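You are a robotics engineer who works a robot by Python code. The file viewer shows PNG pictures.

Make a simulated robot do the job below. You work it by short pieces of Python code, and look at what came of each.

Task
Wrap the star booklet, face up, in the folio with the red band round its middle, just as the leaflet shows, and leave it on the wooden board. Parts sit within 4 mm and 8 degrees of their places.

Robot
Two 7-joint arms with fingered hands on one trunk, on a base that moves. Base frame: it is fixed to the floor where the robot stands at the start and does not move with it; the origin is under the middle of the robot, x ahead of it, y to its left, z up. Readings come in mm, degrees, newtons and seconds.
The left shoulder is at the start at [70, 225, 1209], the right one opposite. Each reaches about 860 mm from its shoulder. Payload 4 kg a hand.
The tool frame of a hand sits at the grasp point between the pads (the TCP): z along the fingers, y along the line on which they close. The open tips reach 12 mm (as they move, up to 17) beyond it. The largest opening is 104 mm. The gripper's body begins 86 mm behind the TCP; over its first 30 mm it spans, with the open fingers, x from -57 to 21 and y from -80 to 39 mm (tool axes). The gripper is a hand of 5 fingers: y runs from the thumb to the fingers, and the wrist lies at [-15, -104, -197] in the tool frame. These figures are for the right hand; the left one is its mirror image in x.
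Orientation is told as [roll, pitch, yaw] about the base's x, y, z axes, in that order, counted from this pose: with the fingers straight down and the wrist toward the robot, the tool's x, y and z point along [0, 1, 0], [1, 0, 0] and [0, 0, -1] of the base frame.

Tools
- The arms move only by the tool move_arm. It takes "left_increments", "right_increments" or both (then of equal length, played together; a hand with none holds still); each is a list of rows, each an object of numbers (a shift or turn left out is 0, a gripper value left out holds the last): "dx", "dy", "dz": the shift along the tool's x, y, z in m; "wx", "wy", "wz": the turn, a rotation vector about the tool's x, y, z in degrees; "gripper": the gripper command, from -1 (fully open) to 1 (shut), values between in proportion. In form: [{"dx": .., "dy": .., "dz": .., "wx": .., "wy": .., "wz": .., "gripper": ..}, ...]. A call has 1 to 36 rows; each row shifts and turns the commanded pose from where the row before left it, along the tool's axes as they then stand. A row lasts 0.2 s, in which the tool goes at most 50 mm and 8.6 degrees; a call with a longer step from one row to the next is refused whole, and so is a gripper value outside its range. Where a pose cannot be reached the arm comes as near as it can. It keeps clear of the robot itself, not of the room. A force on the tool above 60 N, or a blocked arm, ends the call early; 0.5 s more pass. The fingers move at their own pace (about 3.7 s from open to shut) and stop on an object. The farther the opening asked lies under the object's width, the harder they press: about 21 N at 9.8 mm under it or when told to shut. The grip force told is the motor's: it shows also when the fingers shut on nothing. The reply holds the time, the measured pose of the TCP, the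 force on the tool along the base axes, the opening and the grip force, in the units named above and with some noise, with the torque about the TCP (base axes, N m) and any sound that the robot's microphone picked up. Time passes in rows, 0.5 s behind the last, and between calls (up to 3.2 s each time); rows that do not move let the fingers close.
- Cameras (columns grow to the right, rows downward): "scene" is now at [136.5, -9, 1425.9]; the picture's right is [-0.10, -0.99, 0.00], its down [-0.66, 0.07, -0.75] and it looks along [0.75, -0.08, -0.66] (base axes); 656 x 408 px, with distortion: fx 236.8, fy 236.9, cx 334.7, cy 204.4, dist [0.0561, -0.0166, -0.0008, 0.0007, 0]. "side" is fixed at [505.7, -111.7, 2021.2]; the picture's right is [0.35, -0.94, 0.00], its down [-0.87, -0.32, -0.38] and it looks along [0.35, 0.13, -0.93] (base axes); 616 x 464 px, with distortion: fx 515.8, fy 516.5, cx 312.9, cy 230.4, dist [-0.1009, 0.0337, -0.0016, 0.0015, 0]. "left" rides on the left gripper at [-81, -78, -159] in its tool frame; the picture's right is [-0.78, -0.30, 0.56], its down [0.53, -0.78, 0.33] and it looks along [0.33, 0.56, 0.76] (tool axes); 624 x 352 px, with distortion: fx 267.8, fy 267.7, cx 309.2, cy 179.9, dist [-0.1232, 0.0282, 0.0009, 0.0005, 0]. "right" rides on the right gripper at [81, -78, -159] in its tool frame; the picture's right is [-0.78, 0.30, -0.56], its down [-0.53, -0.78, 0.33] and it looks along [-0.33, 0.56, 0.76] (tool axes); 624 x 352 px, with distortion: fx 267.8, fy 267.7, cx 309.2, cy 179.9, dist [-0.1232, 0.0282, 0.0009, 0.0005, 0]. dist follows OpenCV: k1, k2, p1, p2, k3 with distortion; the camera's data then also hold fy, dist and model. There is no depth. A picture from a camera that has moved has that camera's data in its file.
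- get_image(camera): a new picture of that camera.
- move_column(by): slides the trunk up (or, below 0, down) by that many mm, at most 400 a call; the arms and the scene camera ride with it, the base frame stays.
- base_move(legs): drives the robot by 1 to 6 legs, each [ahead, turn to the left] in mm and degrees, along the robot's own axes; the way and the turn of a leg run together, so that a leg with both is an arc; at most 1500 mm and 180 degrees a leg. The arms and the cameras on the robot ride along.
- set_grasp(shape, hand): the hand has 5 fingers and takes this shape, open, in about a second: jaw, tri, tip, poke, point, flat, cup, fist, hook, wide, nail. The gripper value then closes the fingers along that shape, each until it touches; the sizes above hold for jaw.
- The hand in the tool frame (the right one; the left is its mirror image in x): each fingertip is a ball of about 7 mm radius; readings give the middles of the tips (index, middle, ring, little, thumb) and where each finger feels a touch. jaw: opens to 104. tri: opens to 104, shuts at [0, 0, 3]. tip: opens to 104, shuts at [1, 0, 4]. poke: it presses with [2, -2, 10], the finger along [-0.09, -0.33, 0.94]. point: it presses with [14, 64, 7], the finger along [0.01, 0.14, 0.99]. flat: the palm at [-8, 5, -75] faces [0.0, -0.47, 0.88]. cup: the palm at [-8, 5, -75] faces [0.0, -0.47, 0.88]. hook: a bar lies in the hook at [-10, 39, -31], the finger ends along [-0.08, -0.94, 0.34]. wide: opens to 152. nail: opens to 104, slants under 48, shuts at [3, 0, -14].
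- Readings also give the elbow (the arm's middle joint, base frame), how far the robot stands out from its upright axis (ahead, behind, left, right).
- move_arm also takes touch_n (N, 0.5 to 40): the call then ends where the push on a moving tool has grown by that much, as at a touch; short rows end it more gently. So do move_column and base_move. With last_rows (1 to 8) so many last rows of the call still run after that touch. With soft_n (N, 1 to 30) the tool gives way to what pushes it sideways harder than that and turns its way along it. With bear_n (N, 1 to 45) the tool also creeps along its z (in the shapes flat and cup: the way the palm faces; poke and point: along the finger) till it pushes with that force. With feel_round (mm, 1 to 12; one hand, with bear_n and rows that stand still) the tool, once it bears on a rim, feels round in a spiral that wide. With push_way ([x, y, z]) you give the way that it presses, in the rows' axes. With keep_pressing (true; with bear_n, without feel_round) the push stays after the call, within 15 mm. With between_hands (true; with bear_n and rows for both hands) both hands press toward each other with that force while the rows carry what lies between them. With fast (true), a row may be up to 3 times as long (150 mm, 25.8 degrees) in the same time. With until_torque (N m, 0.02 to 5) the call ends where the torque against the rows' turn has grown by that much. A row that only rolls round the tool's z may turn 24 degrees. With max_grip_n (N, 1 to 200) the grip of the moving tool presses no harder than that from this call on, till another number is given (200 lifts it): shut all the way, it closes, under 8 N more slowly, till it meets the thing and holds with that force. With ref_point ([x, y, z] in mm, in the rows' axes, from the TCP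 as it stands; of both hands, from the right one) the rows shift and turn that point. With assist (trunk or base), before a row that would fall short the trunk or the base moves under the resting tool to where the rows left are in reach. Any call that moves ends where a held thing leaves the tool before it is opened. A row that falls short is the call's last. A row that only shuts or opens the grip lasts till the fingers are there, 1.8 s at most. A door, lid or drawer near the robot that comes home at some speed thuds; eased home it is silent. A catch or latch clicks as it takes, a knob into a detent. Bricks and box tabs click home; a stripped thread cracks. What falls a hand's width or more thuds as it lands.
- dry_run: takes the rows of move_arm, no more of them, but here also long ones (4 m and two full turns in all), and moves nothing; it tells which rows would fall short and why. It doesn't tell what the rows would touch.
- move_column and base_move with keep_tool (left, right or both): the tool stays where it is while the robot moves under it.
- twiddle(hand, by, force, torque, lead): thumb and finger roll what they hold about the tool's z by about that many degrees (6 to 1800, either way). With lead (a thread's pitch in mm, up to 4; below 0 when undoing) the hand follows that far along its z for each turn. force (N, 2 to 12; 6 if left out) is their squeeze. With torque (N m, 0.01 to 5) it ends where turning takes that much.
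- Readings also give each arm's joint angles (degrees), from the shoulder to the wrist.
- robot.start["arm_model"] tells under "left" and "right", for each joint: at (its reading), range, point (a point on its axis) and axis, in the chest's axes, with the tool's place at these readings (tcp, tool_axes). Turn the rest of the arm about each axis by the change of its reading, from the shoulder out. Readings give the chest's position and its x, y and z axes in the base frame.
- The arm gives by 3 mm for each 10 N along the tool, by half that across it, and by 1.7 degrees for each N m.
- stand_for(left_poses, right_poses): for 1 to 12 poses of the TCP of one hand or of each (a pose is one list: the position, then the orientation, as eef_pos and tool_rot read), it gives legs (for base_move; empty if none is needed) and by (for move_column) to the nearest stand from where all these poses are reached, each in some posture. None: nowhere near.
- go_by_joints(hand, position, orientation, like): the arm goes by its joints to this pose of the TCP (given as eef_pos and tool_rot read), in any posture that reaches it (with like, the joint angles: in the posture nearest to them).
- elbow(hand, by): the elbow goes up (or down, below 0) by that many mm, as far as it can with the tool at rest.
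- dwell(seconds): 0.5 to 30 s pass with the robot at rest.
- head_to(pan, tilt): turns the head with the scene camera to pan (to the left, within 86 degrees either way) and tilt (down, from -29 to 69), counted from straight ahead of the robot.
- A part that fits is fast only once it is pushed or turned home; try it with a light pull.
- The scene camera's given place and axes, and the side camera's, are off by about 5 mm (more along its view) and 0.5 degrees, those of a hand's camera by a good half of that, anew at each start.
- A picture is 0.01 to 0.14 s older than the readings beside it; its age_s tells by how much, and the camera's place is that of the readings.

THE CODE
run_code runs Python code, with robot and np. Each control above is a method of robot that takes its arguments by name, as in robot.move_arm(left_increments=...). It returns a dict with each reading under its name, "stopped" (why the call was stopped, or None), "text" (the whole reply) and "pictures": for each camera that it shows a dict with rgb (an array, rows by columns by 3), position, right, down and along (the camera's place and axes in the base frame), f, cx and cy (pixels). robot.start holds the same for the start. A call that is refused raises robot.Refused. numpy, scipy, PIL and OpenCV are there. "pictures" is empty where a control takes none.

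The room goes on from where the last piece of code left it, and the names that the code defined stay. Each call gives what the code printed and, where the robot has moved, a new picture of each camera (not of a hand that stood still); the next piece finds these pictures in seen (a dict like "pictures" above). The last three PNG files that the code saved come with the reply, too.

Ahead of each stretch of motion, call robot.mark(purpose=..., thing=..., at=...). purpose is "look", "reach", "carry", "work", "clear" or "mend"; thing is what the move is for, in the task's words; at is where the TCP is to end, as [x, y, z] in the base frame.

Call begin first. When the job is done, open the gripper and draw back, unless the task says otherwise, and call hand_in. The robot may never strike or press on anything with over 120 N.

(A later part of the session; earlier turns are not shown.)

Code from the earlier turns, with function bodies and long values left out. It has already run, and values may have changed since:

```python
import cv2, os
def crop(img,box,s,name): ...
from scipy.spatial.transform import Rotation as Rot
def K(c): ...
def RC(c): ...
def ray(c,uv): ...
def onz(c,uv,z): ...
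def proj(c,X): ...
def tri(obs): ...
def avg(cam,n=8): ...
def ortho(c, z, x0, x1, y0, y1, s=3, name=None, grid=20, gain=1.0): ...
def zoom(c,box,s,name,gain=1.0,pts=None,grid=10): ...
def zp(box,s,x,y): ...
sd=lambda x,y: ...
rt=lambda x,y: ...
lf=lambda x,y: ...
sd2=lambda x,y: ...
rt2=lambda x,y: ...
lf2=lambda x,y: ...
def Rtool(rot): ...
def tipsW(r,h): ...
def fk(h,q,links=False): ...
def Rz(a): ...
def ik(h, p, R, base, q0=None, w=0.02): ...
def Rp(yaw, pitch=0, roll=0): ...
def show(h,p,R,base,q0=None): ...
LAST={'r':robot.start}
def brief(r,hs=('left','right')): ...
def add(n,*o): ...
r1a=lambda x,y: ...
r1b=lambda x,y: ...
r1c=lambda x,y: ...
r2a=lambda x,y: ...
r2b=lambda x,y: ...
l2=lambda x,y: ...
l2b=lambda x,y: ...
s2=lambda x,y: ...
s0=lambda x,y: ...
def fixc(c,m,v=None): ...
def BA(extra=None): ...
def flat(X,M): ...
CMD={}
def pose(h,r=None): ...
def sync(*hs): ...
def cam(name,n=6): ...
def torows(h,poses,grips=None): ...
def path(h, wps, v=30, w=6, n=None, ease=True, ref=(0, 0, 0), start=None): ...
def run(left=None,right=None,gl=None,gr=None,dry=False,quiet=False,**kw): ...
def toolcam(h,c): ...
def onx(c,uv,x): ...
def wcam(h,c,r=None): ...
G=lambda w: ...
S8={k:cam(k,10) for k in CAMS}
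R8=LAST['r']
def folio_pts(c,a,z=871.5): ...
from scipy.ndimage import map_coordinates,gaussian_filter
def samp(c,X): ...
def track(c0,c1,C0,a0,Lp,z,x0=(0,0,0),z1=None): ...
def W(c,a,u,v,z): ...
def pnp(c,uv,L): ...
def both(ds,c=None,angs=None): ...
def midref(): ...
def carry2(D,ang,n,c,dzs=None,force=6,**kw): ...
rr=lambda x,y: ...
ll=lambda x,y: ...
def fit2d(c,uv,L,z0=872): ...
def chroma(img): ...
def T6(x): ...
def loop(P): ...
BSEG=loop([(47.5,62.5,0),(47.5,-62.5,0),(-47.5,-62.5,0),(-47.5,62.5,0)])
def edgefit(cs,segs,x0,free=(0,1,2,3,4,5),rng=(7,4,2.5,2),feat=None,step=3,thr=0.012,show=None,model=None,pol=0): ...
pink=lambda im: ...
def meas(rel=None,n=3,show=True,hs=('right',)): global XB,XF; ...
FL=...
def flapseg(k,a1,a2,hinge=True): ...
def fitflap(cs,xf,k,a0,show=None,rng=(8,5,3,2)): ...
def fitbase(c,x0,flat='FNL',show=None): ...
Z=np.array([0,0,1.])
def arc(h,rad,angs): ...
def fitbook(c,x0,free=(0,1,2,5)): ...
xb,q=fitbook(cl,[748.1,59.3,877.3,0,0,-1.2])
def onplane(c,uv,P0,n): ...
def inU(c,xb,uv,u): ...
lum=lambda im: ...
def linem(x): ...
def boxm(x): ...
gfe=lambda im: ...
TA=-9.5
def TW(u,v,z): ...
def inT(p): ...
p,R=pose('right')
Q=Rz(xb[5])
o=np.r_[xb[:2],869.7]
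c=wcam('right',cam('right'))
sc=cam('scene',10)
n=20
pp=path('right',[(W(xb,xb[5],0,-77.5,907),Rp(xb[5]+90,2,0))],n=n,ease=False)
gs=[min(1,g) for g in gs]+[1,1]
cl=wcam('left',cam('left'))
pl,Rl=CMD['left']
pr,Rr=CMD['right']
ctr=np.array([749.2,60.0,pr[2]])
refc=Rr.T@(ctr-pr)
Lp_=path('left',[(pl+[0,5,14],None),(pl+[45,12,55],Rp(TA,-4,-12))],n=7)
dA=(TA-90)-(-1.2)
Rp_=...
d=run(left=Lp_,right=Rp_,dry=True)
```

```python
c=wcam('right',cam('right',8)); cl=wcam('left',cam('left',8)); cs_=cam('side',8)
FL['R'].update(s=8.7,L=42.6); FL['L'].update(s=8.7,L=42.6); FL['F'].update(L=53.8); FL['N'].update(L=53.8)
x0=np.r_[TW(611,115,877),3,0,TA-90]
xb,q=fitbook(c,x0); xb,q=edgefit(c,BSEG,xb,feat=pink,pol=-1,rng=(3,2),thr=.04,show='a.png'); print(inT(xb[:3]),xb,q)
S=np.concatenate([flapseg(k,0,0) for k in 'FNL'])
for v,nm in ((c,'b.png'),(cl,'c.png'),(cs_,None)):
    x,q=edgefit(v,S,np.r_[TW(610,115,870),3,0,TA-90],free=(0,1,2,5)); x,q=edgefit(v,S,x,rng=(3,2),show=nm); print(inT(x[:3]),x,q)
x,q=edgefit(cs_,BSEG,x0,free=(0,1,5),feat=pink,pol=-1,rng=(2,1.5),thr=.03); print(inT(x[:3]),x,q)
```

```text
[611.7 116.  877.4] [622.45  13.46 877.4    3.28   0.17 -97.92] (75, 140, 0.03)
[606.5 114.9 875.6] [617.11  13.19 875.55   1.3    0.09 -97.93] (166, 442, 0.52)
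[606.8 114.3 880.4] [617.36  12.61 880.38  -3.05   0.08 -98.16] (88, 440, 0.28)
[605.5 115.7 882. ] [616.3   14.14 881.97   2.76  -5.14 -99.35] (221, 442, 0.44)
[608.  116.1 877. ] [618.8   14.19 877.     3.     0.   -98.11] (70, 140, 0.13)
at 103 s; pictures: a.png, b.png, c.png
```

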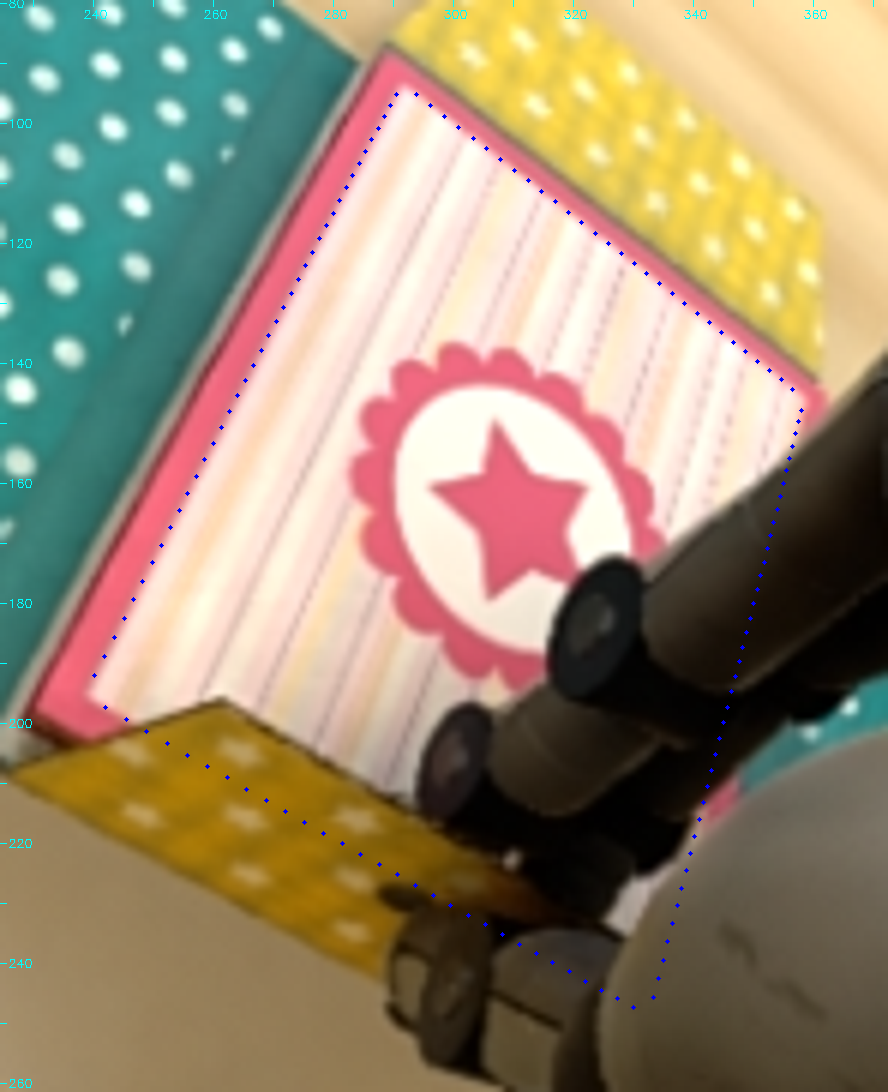

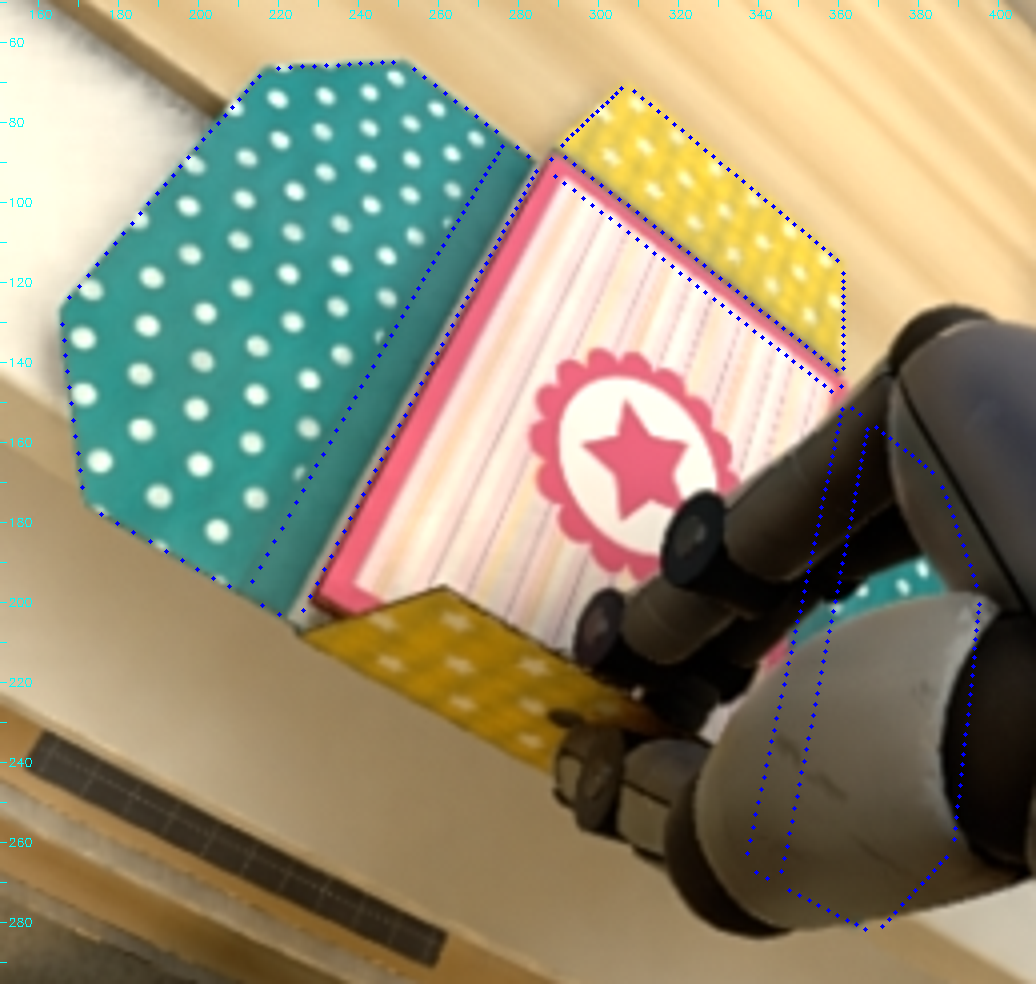

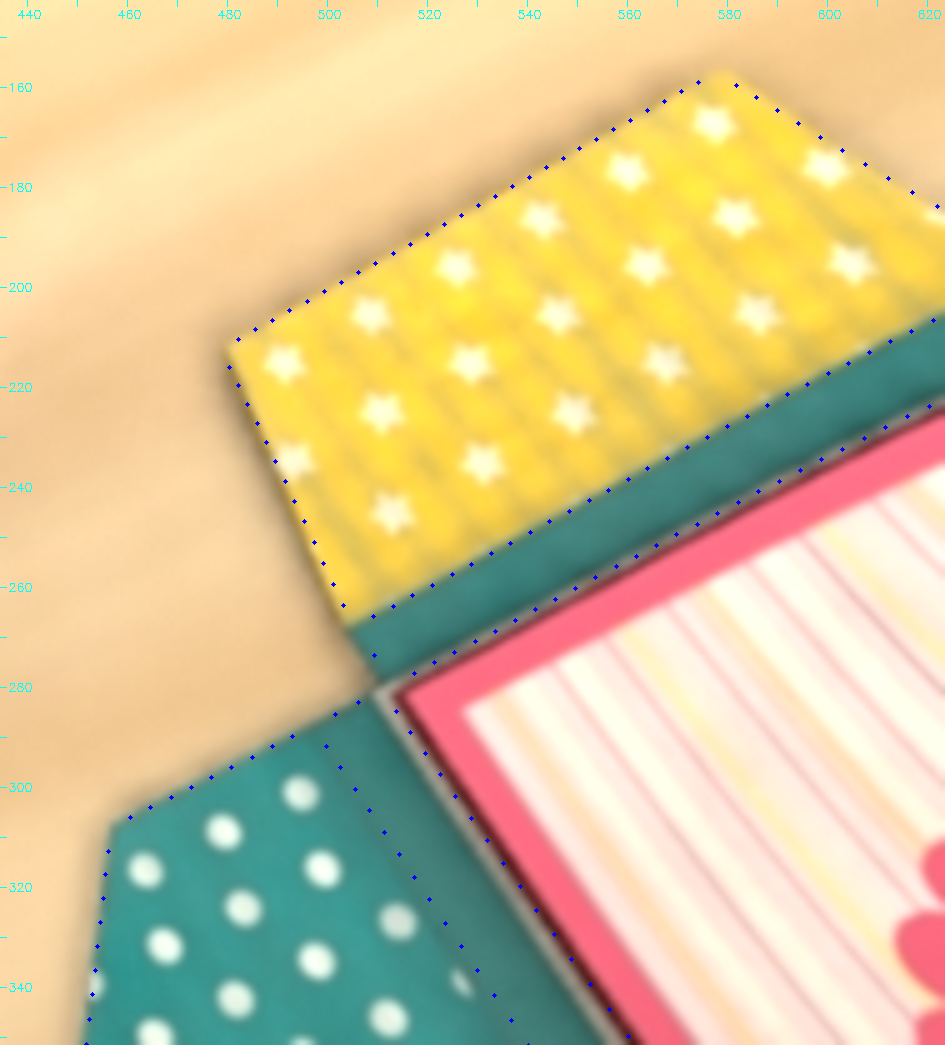

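```python
sync(); PA=-8.0; PC=TW(610,115.5,0)     # packet frame: U along its length (away), V left
PU=Rz(PA)[:,0]; PV=Rz(PA)[:,1]
def PW(u,v,z): return PC+PU*u+PV*v+Z*z
robot.mark(purpose='work',thing='short flaps of the folio',at=[float(v) for v in PW(-22,-30,890).round()])
def thumbpose(u,v,z,R,w): return (PW(u,v,z)-R@np.array([0,-(w/2+7.7),2.5]),R)
keys=[(-83,0,900,2,0,2),(-82,-2,900.3,3,3,8),(-80,-5,900.8,4,6,14),(-77,-8,901.4,5,9,20),(-73,-12,902,6,12,25),(-69,-16,902.5,7.5,15,27),(-64,-20,902.5,9,18,27),(-56,-24,900,10.5,21,27),(-49,-27,896,12,24,27),(-43,-29,890,12,25,27),(-41,-30,886.5,12,25,27)]
Rp_=[thumbpose(u,v,z,Rp(PA,pt,rl),w) for u,v,z,pt,rl,w in keys]; gs=[G(min(27,k[5]+5)) for k in keys]
NI=np.array([-1.7,27,-6.0])
Rl=Rp(PA,-13,-4)
Lp_=path('left',[(PW(135,32,895),Rl),(PW(129,28,875),Rl)],n=11,ref=NI)
d=run(left=Lp_,right=Rp_,dry=True)
if 'every row is in reach' in d['text']:
    r=run(left=Lp_,right=Rp_,gr=gs,max_grip_n=1)
    c=wcam('right',cam('right')); zoom(c,(150,40,420,300),4,'a.png',1.8)
    cl=wcam('left',cam('left')); zoom(cl,(240,100,520,352),4,'b.png',1.8)
```

```text
every row is in reach
left fingertips at the last pose, as now bent (base frame): [[759.0, 24.0, 880.0], [734.0, 41.0, 921.0], [735.0, 57.0, 928.0], [736.0, 70.0, 934.0], [697.0, 34.0, 895.0]]
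right fingertips at the last pose, as now bent (base frame): [[600.0, -8.0, 893.0], [598.0, -24.0, 885.0], [571.0, -63.0, 940.0], [567.0, -75.0, 939.0], [589.0, -13.0, 888.0]]
t 105.9 stopped None {'right_touch': [None, None, None, None, [-5.0, -26.5, 11.7]], "left joints allow a turn about the tool's z of": [200.0, -130.0], "right joints allow a turn about the tool's z of": [40.0, -360.0]}
  left [725.2, 29.5, 874.7] [-3.9, 13.0, -9.1] F [-0.1, 0.3, 0.1] T [0.01, -0.01, 0.03] w 49.6 gf 0.0 nail
    q [60.7, 27.5, -76.9, 106.2, 44.4, -82.7, 67.4] elb [568.7, 360.7, 1061.3] tips [[-1.7, 31.6, -13.6], [8.8, -3.9, -46.2], [25.3, -7.2, -55.0], [36.9, -9.2, -60.9], [-0.8, -32.8, -13.7]]
  right [594.8, -15.4, 892.5] [25.4, -10.9, -13.0] F [-0.4, -0.2, 1.0] T [0.01, 0.02, -0.02] w 27.8 gf 0.0 tri
    q [77.6, 20.5, -125.0, 139.8, 3.9, -101.1, 149.0] elb [613.5, -325.7, 1129.9] tips [[8.6, 19.4, 3.0], [-8.8, 21.6, 3.3], [-24.8, -7.2, -55.0], [-36.2, -9.5, -60.4], [0.5, -24.5, 3.3]]
at 106 s; pictures: scene, right, left, side, a.png, b.png
```

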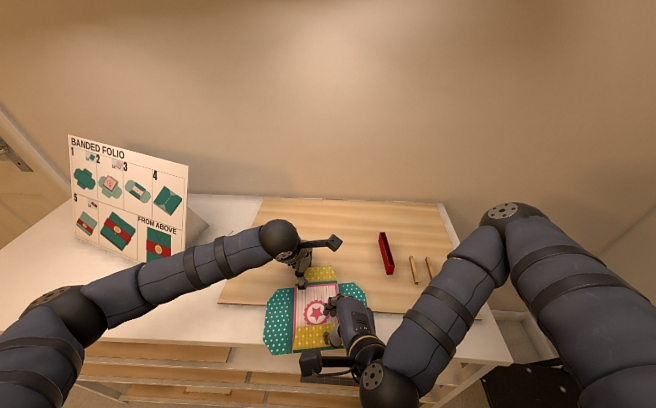

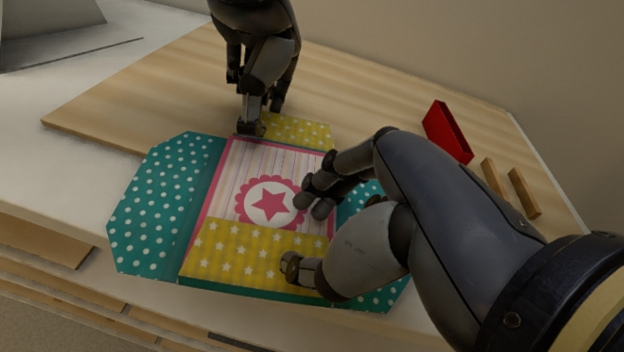

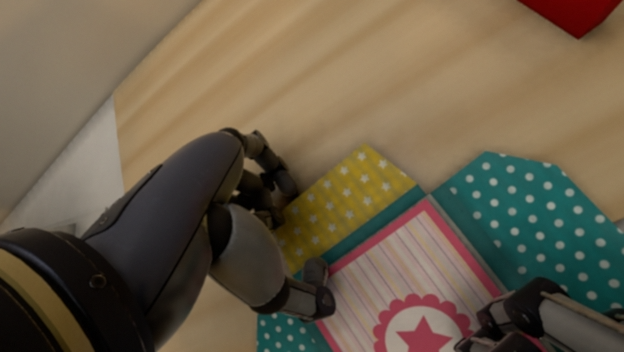

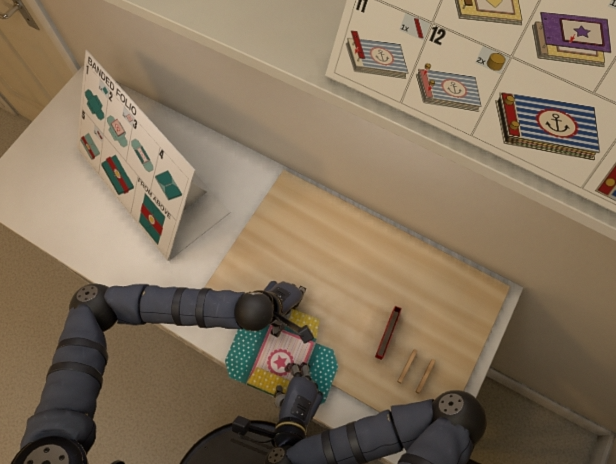

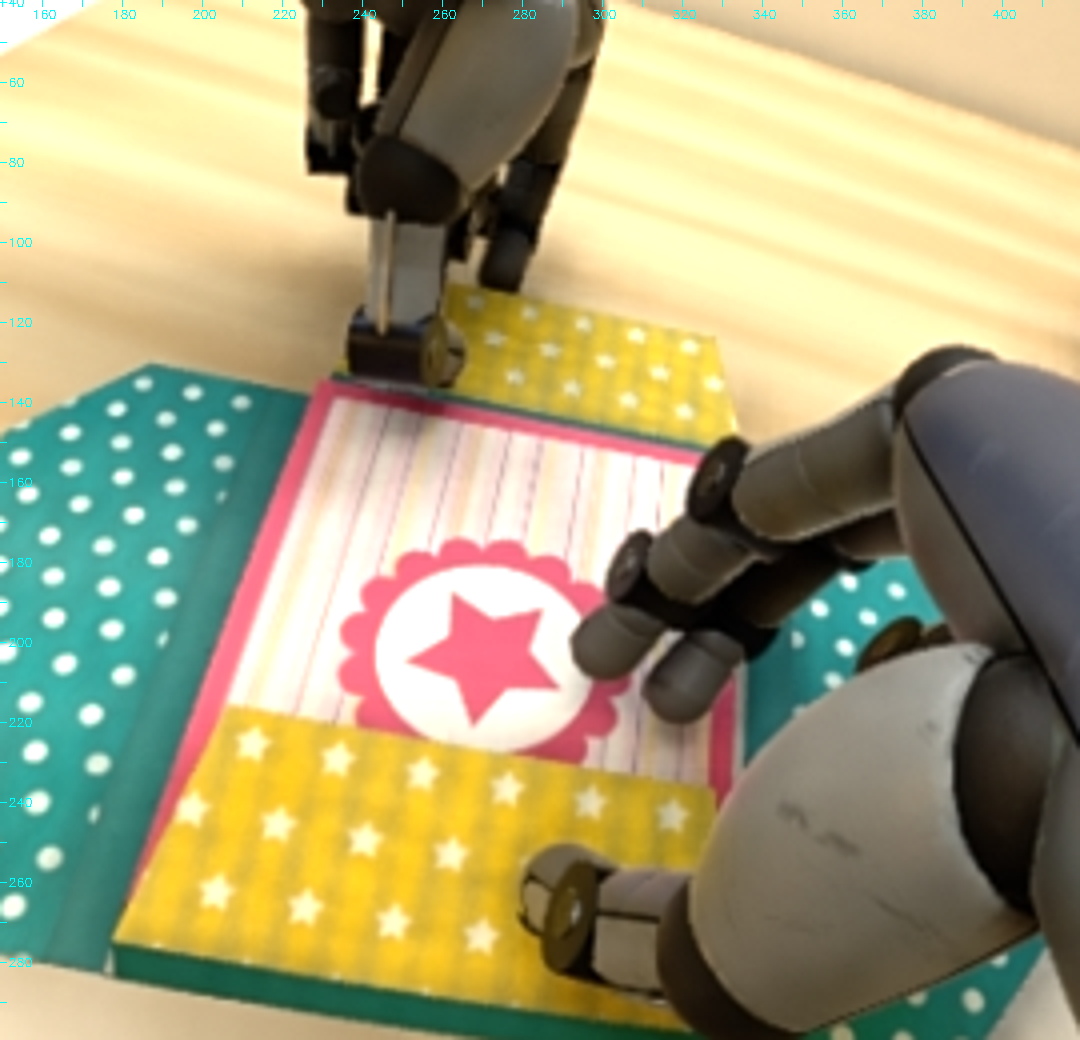

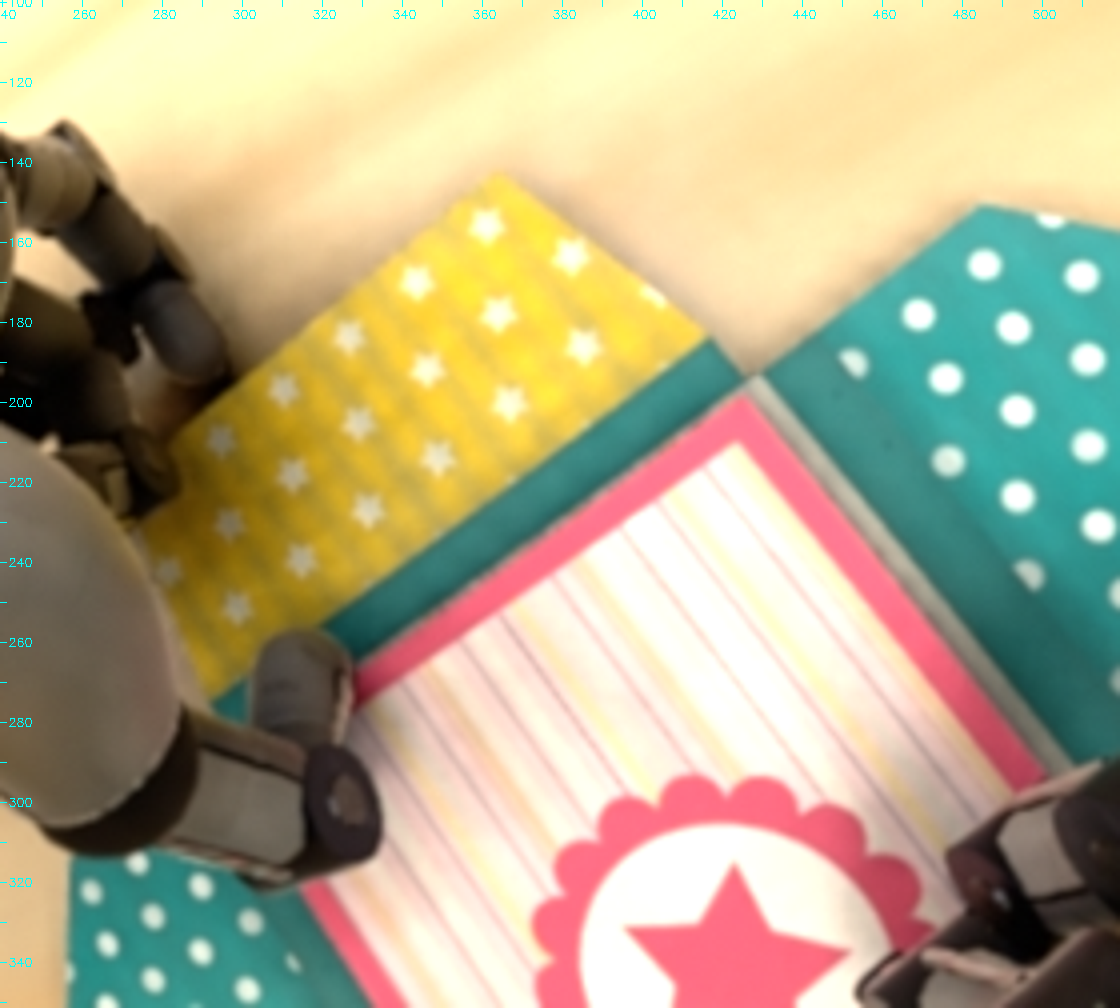

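```python
r=run(right=[CMD['right']]*4,bear_n=3,keep_pressing=True); sync('right'); print(inT(tipsW(r,'right')))
p,R=CMD['left']; r=run(left=[(p-Z*1.2*i,R) for i in range(1,9)],touch_n=1.5)
p,R=pose('left'); print('nail',inT(p+R@NI))
cl=wcam('left',cam('left')); c=wcam('right',cam('right'))
x0=np.r_[PW(1,0,877),3.2,0,PA-90]
for v,nm in ((c,'a.png'),(cl,'b.png')):
    xb,q=fitbook(v,x0); xb,q=edgefit(v,BSEG,xb,feat=pink,pol=-1,rng=(2,2),thr=.04,show=nm); print(inT(xb[:3]),xb,q)
```

```text
t 107.0 stopped None {'left_mean force': [0.2, -0.01, 0.1], 'right_mean force': [-0.41, 0.29, 1.09], 'right_still pressing with': 3, 'right_touch': [None, None, None, None, [-4.9, -26.3, 11.4]], "right joints allow a turn about the tool's z of": [40.0, -360.0]}
  right [595.3, -15.6, 889.8] [25.5, -10.8, -13.1] F [-0.4, 0.3, 1.5] T [0.0, 0.04, -0.02] w 30.2 gf 0.1 tri
    q [77.4, 20.5, -125.1, 139.4, 3.6, -100.9, 149.1] elb [612.0, -323.5, 1132.9] tips [[8.6, 19.4, 3.0], [-8.8, 21.6, 3.3], [-24.8, -7.2, -55.0], [-36.2, -9.5, -60.4], [0.6, -24.6, 1.5]]
[[609.1  90.7 894.4]
 [611.7  74.9 887.2]
 [572.5  37.8 926.7]
 [569.4  25.4 926.3]
 [565.9  85.6 884.1]]
t 108.9 stopped stopped in row 6 (left hand): the force on the tool changed by as much as was asked; the commanded pose now lies on the row's line, as far along as the tool got {'left_touch': [[-3.9, 30.0, -5.0], None, None, None, None], 'right_still pressing with': 3, 'right_touch': [None, None, None, None, [-6.0, -25.7, 11.7]], "left joints allow a turn about the tool's z of": [200.0, -130.0], 'stopped in row 6 (left hand)': "the force on the tool changed by as much as was asked; the commanded pose now lies on the row's line, as far along as the tool got"}
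  left [726.2, 29.5, 870.1] [-4.0, 12.9, -9.1] F [0.0, 0.8, 1.8] T [-0.03, -0.09, 0.02] w 49.6 gf 0.0 nail
    q [60.3, 27.4, -77.0, 105.9, 43.9, -82.2, 67.4] elb [570.2, 360.1, 1062.2] tips [[-1.7, 31.6, -13.6], [8.8, -3.9, -46.2], [25.3, -7.2, -55.0], [36.9, -9.2, -60.9], [-0.8, -32.8, -13.7]]
nail [739.1 147.9 870. ]
[614.5 112.3 877.3] [624.6    9.38 877.28   8.29  -1.47 -91.65] (74, 140, 0.05)
[615.  113.4 876.2] [625.27  10.33 876.19   6.69  -3.9  -91.55] (50, 140, 0.03)
at 109 s; pictures: scene, right, left, side, a.png, b.png
```

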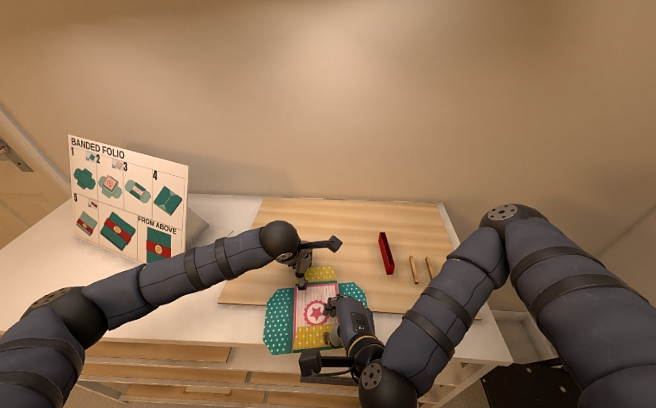

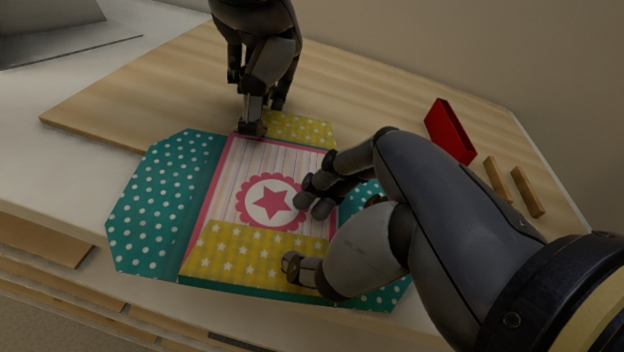

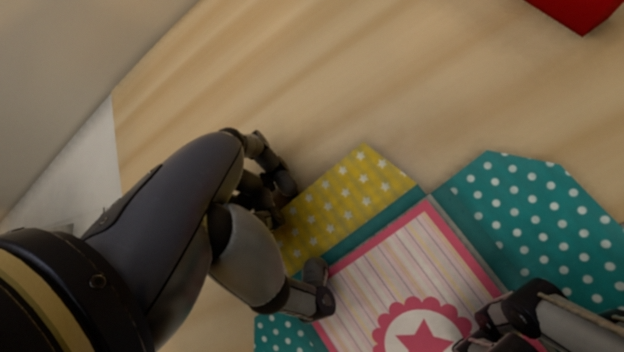

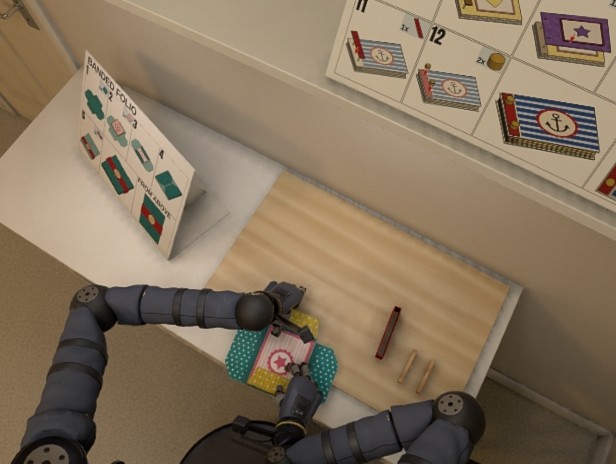

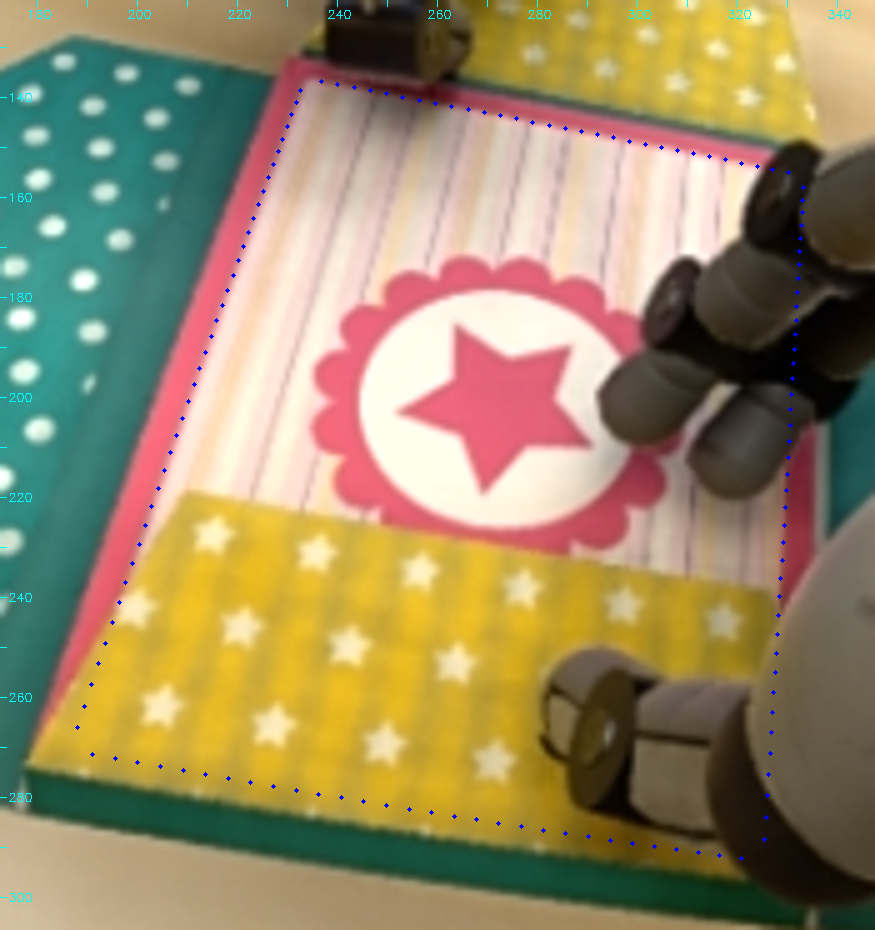

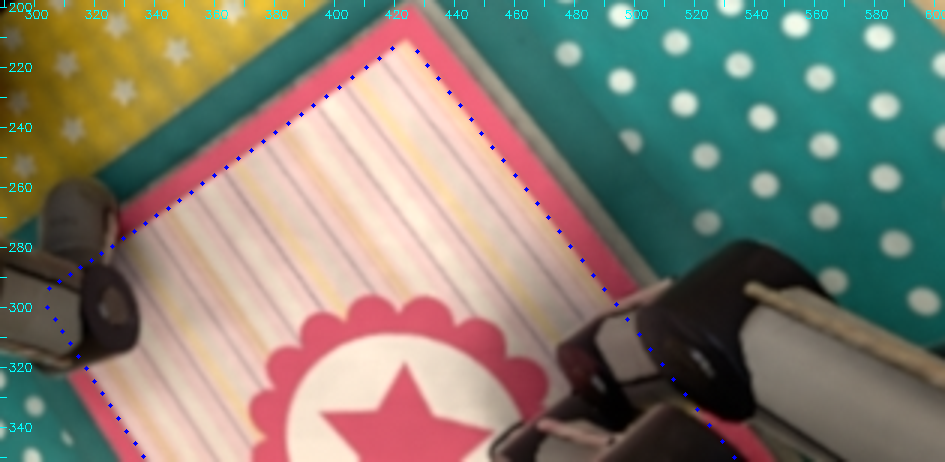

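```python
v=wcam('right',S8['right'],R8)
xt,q=edgefit(v,BSEG,[914,-13.3,878,0,0,-9.3],feat=pink,pol=-1,rng=(4,2,2),thr=.04); print(xt,q)
s_=6; g=np.arange(-34,34,1/s_); A_,B_=np.meshgrid(g,g,indexing='ij'); R_,t_=T6(xt)
tex=samp(v,np.c_[A_.ravel(),B_.ravel(),0*A_.ravel()]@R_.T+t_).reshape(len(g),len(g),3); pk=pink(tex); th=(np.percentile(pk,10)+np.percentile(pk,90))/2
cn,_=cv2.findContours((pk>th).astype(np.uint8),cv2.RETR_LIST,cv2.CHAIN_APPROX_NONE)
STAR=[]
for k in cn:
    if len(k)<150: continue
    P_=cv2.approxPolyDP(k,1.2,True)[:,0]; P_=np.c_[g[P_[:,1]],g[P_[:,0]],np.zeros(len(P_))]
    for a,b in loop(P_):
        if np.linalg.norm(a-b)<1.8: continue
        u=proj(v,np.array([a,b])@R_.T+t_); t=(u[1]-u[0])/np.linalg.norm(u[1]-u[0]); n=np.array([-t[1],t[0]]); m=u.mean(0); F=pink(v['rgb'])
        dv=map_coordinates(F,[[m[1]+1.5*n[1]],[m[0]+1.5*n[0]]],order=1)[0]-map_coordinates(F,[[m[1]-1.5*n[1]],[m[0]-1.5*n[0]]],order=1)[0]
        STAR.append((a,b) if dv<0 else (b,a))
BS2=[(np.array(a,float),np.array(b,float)) for a,b in BSEG]+STAR; print(len(BS2))
def fit6(v,x0,show=None):
    x,q=edgefit(v,BS2,x0,free=(0,1,2,5),feat=pink,pol=-1,rng=(5,3,2),thr=.04)
    return edgefit(v,BS2,x,feat=pink,pol=-1,rng=(2.5,2,2),thr=.04,show=show)
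for v,nm in ((c,'a.png'),(cl,'b.png')):
    xb,q=fit6(v,[624.6,9.4,877.3,4,0,-91.6],nm); print(inT(xb[:3]),xb,q)
```

```text
[913.71 -13.34 878.77   0.2    0.14  -9.4 ] (140, 140, 0.03)
111
[616.9 112.6 877.1] [627.03   9.24 877.13   6.3   -0.74 -91.01] (161, 247, 0.07)
[615.1 113.3 874. ] [625.35  10.24 873.97   6.35  -1.07 -91.21] (102, 247, 0.09)
at 109 s; pictures: a.png, b.png
```

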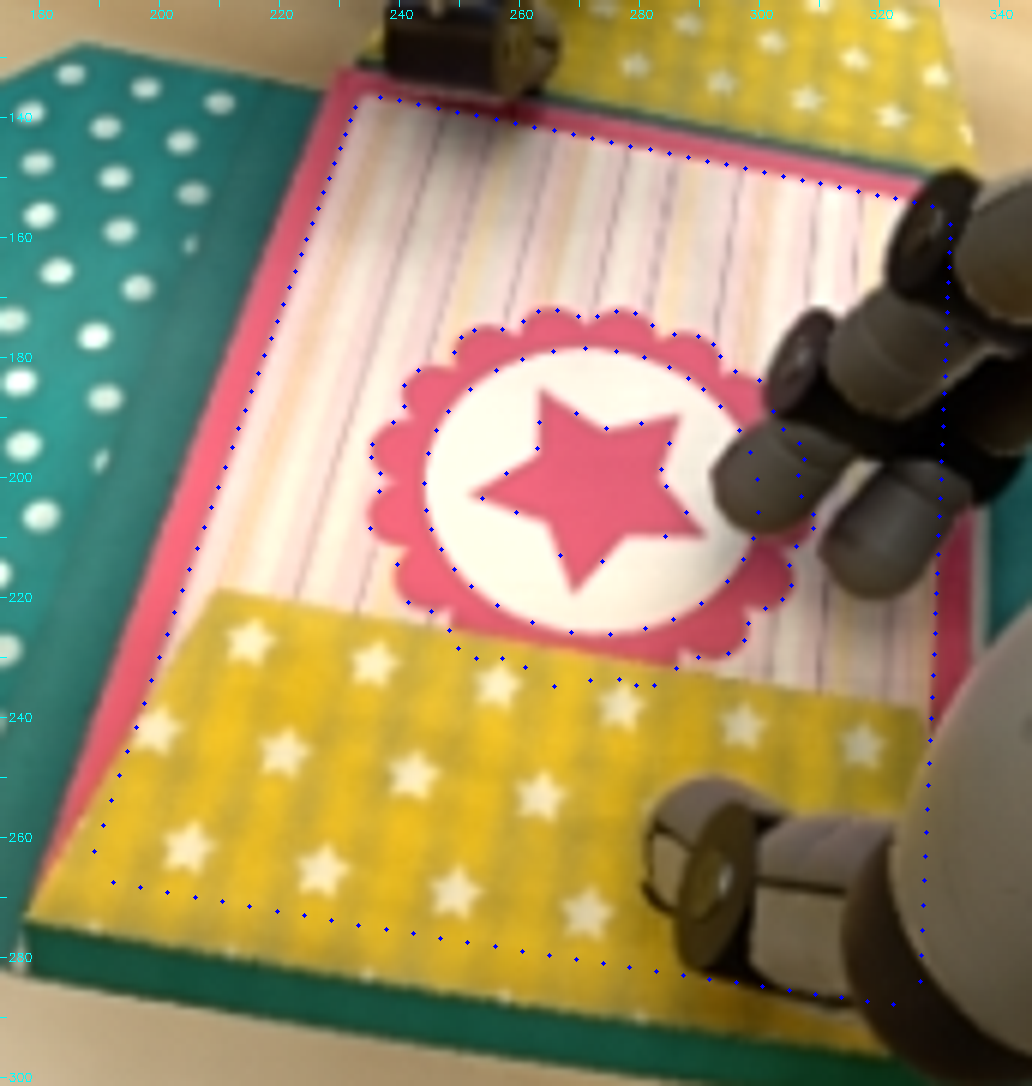

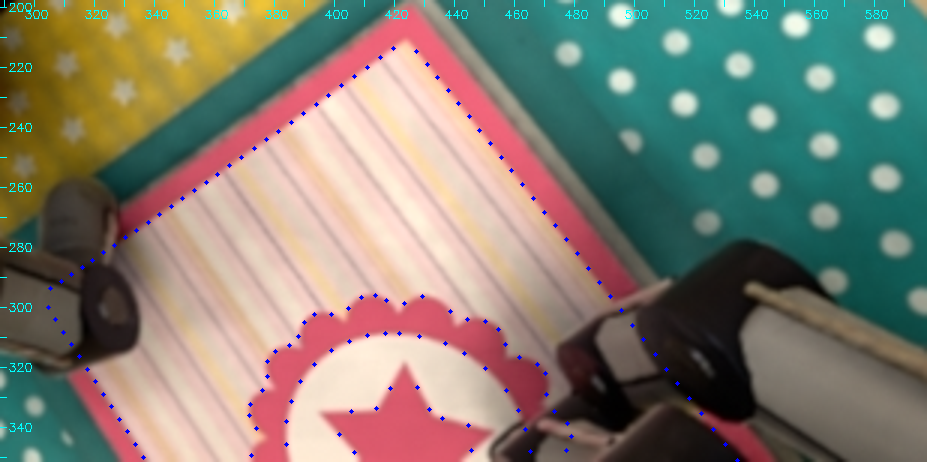

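```python
sync('left')
PA=-1.1; RPk=Rot.from_euler('xyz',[6.2,-0.85,PA-90],degrees=True).as_matrix()@Rz(90)   # columns U,V,n
PO=np.array([625.2,9.8,867.7])
def PK(u,v,z,o=None): return (PO if o is None else o)+RPk@np.array([u,v,z],float)
def inP(p,o=None): return ((np.array(p)-(PO if o is None else o))@RPk).round(1)
print(inP(tipsW(LAST['r'],'left')[[0,4]]),inP(tipsW(LAST['r'],'right')[[0,1,4]]),inP(c['position']))
print('flap corner',inP(tri([(c,(330.5,122)),(cl,(362.5,143))])[0]))
def idx_at(w): t=np.clip((w-50)/12,0,1); return np.array([-1.5+1.5*t,32+6*t,-13.6+10.6*t])
v0=inP(tipsW(LAST['r'],'left')[0]); u0,vv,z0=v0
keys=[(u0-4,vv,z0+1.2,-19,-4,50),(u0-8,vv,z0+2.5,-19,-4,50),(120.5,vv,0,-18,-4,50),(116,vv+1,6,-16,-5,50),(111,vv+2,14,-14,-7,50),(103,vv+4,24,-12,-10,50),(93.6,vv+6,31,-10,-13,50),(82.5,vv+8,33,-8,-16,50),(71,vv+10,34,-7,-20,53),(61,vv+12,33.5,-6,-24,58),(52,29,30,-4,-27,62),(44,29,25,-2,-28,62),(39.5,29,21.5,0,-28,62),(38.5,29,19.5,0,-28,62)]
Lp_=[]
for i,(u,v,z,pt,rl,w) in enumerate(keys):
    R_=RPk@Rp(-8*max(0,1-i/8),pt,rl); Lp_.append((PK(u,v,z)-R_@idx_at(w),R_))
print([round(np.linalg.norm(p+R_@[-85,-82,-167]-c['position'])) for p,R_ in Lp_])
gs=[None]*7+[G(55),G(60),G(62)]
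d=run(left=Lp_,dry=True)
```

```text
[[134.2  16.1  -5.6]
 [ 74.1  25.5  15.6]] [[ -5.6 -21.3  25.8]
 [ -6.1 -37.2  18.4]
 [-48.7 -20.8  19. ]] [-112.    -2.7  193.4]
flap corner [117.9 -45.2   6.3]
[181, 178, 171, 161, 150, 136, 122, 105, 92, 82, 71, 58, 48, 47]
every row is in reach
left fingertips at the last pose, as now bent (base frame): [[655.0, 42.0, 900.0], [617.0, 68.0, 921.0], [614.0, 86.0, 920.0], [612.0, 99.0, 919.0], [590.0, 43.0, 893.0]]
at 109 s; pictures: scene, side
```

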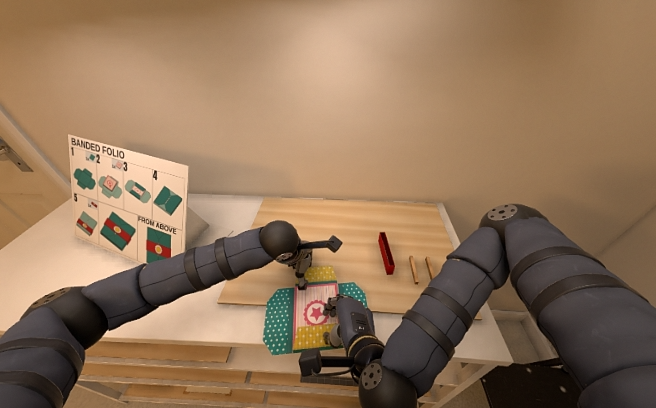

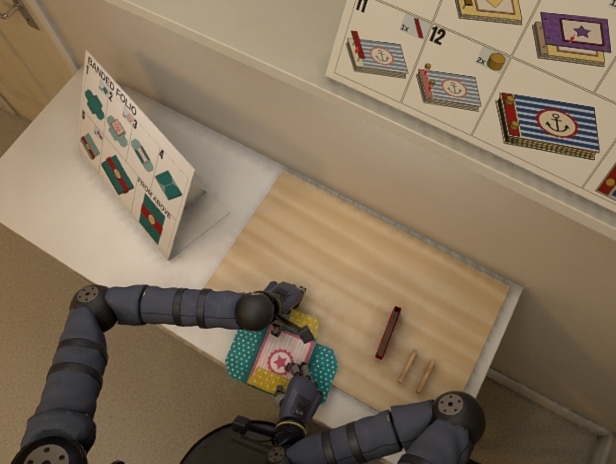

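```python
keys=[(u0-4,vv,z0+1.4,-19,-4,50),(u0-9,vv,z0+2.6,-19,-4,50),(120,vv,-1,-18,-4,50),(115.5,vv+1,5,-16,-6,50),(110.5,vv+3,13,-14,-9,50),(103,vv+5,23,-12,-13,50),(93.6,vv+8,30,-10,-17,50),(82.5,vv+11,32.5,-8,-21,50),(71,vv+13,33.5,-7,-26,53),(61,vv+15,33,-6,-30,58),(52,32,30,-4,-34,62),(44,32,25.5,-2,-36,62),(39.5,32,22.5,0,-36,62),(38.5,32,20.5,0,-36,62)]
Lp_=[]
for i,(u,v,z,pt,rl,w) in enumerate(keys):
    R_=RPk@Rp(-8*max(0,1-i/8),pt,rl); Lp_.append((PK(u,v,z)-R_@idx_at(w),R_))
print([round(np.linalg.norm(p+R_@[-85,-82,-167]-c['position'])) for p,R_ in Lp_])
r=run(left=Lp_[:6]); c=wcam('right',cam('right',2))
yel=lambda c,X:samp(c,X).mean(0).round()
tip=np.array([PK(100,v,26,PO+[0,0,3]) for v in np.arange(-35,-5,3.)]); col=yel(c,tip); print(col)
zoom(c,(200,40,380,200),4,'a.png',1.8)
if col[2]<0.42*col[0]:
    r=run(left=Lp_[6:],gl=[None,G(55),G(60),G(62)]); print(inP(tipsW(r,'left')[[0,4]]))
```

```text
[181, 177, 170, 160, 148, 135, 121, 107, 97, 91, 86, 79, 71, 70]
t 110.7 stopped None {'left_touch': [[-1.3, 31.0, -14.3], [13.1, 32.4, -23.1], None, None, None], 'right_still pressing with': 3, 'right_touch': [None, None, None, None, [-5.4, -28.9, 11.4]], "left joints allow a turn about the tool's z of": [230.0, -100.0]}
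  left [692.2, 32.9, 892.3] [-13.7, 5.2, -6.5] F [2.0, 1.1, 0.3] T [0.07, -0.03, 0.03] w 50.4 gf 0.0 nail
    q [54.2, 35.6, -74.2, 120.8, 34.9, -77.9, 78.3] elb [539.1, 402.1, 1050.4] tips [[-0.4, 35.3, -12.2], [8.8, -3.9, -46.2], [25.3, -7.2, -55.0], [36.9, -9.2, -60.9], [-0.8, -32.8, -13.7]]
[129. 115.  58.]
at 111 s; pictures: scene, left, side, a.png
```

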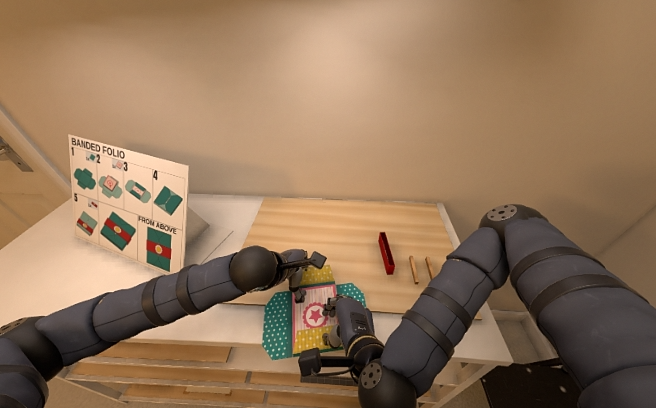

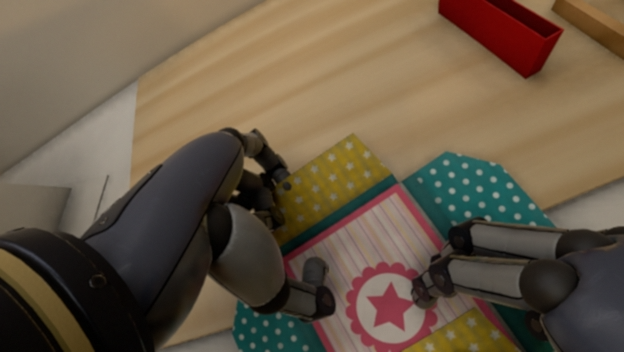

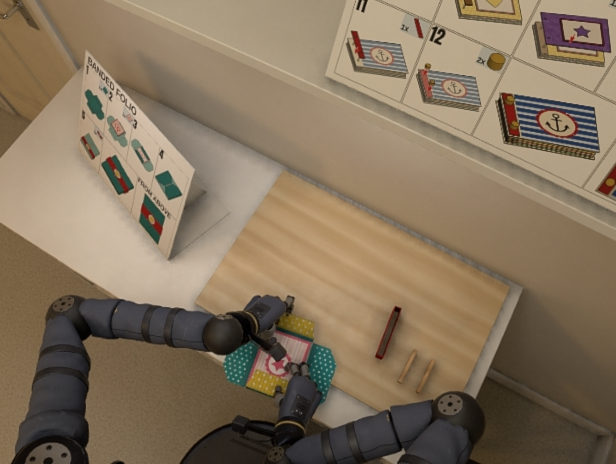

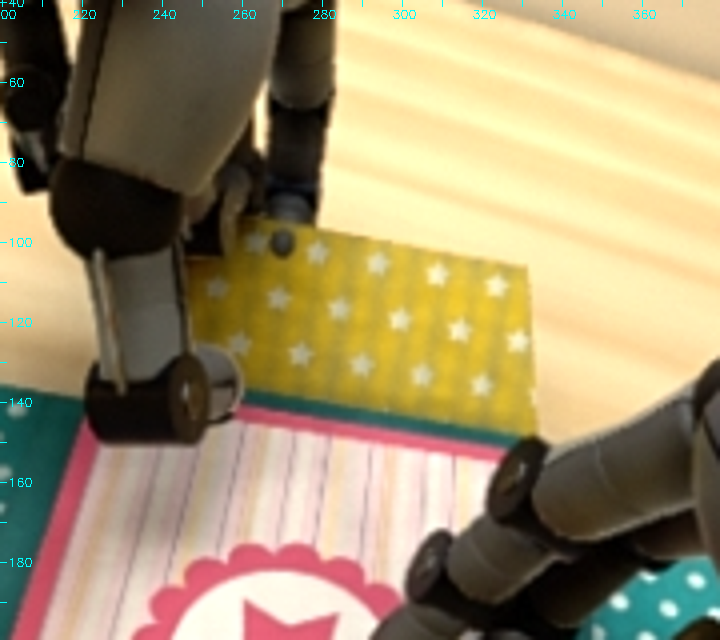

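```python
p,R=CMD['left']; pU,pV,pN=RPk.T
r=run(left=[(p+pU*a+pN*b,R) for a,b in [(2,1.5),(2,4),(1,7),(0,10),(-1,12)]],gl=G(63))
cl=wcam('left',cam('left')); c=wcam('right',cam('right'))
def bestfit6(v,x0,show=None):
    best=None
    for du in (0,-5,-10,5):
        for da in (0,4,-4):
            x,q=edgefit(v,BS2,np.array(x0)+[du,0,0,0,0,da],free=(0,1,5),feat=pink,pol=-1,rng=(6,3),thr=.04)
            if best is None or q[0]>best[1][0]: best=(x,q)
    return fit6(v,best[0],show)
xbr,q=bestfit6(c,[627,9.3,877,6.3,-.8,-91]); print(inT(xbr[:3]),xbr,q)
xbl,q=fit6(cl,xbr-[1.7,-1,3,0,0,0]); print(inT(xbl[:3]),xbl,q)
zoom(c,(200,40,380,200),5,'a.png',1.8); zoom(cl,(240,100,440,300),5,'b.png',2)
```

```text
t 112.2 stopped None {'left_touch': [[-0.7, 36.6, -9.6], None, None, None, None], 'right_still pressing with': 3, 'right_touch': [None, None, None, None, [-6.6, -24.5, 11.1]], "left joints allow a turn about the tool's z of": [230.0, -100.0]}
  left [690.1, 31.6, 901.9] [-13.8, 5.5, -6.6] F [0.1, 0.8, 0.0] T [-0.02, -0.03, 0.01] w 62.8 gf 0.0 nail
    q [55.0, 35.5, -73.4, 122.1, 36.3, -79.4, 78.5] elb [539.6, 402.6, 1054.3] tips [[0.2, 38.9, -3.7], [8.8, -3.9, -46.2], [25.3, -7.2, -55.0], [36.9, -9.2, -60.9], [0.0, -39.6, -4.4]]
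[612.2 114.4 876.4] [622.7   11.78 876.43   7.24  -0.98 -88.98] (154, 247, 0.07)
[611.2 114.7 874.3] [621.71  12.21 874.27   7.61  -1.45 -88.85] (153, 247, 0.13)
at 112 s; pictures: scene, left, side, a.png, b.png
```

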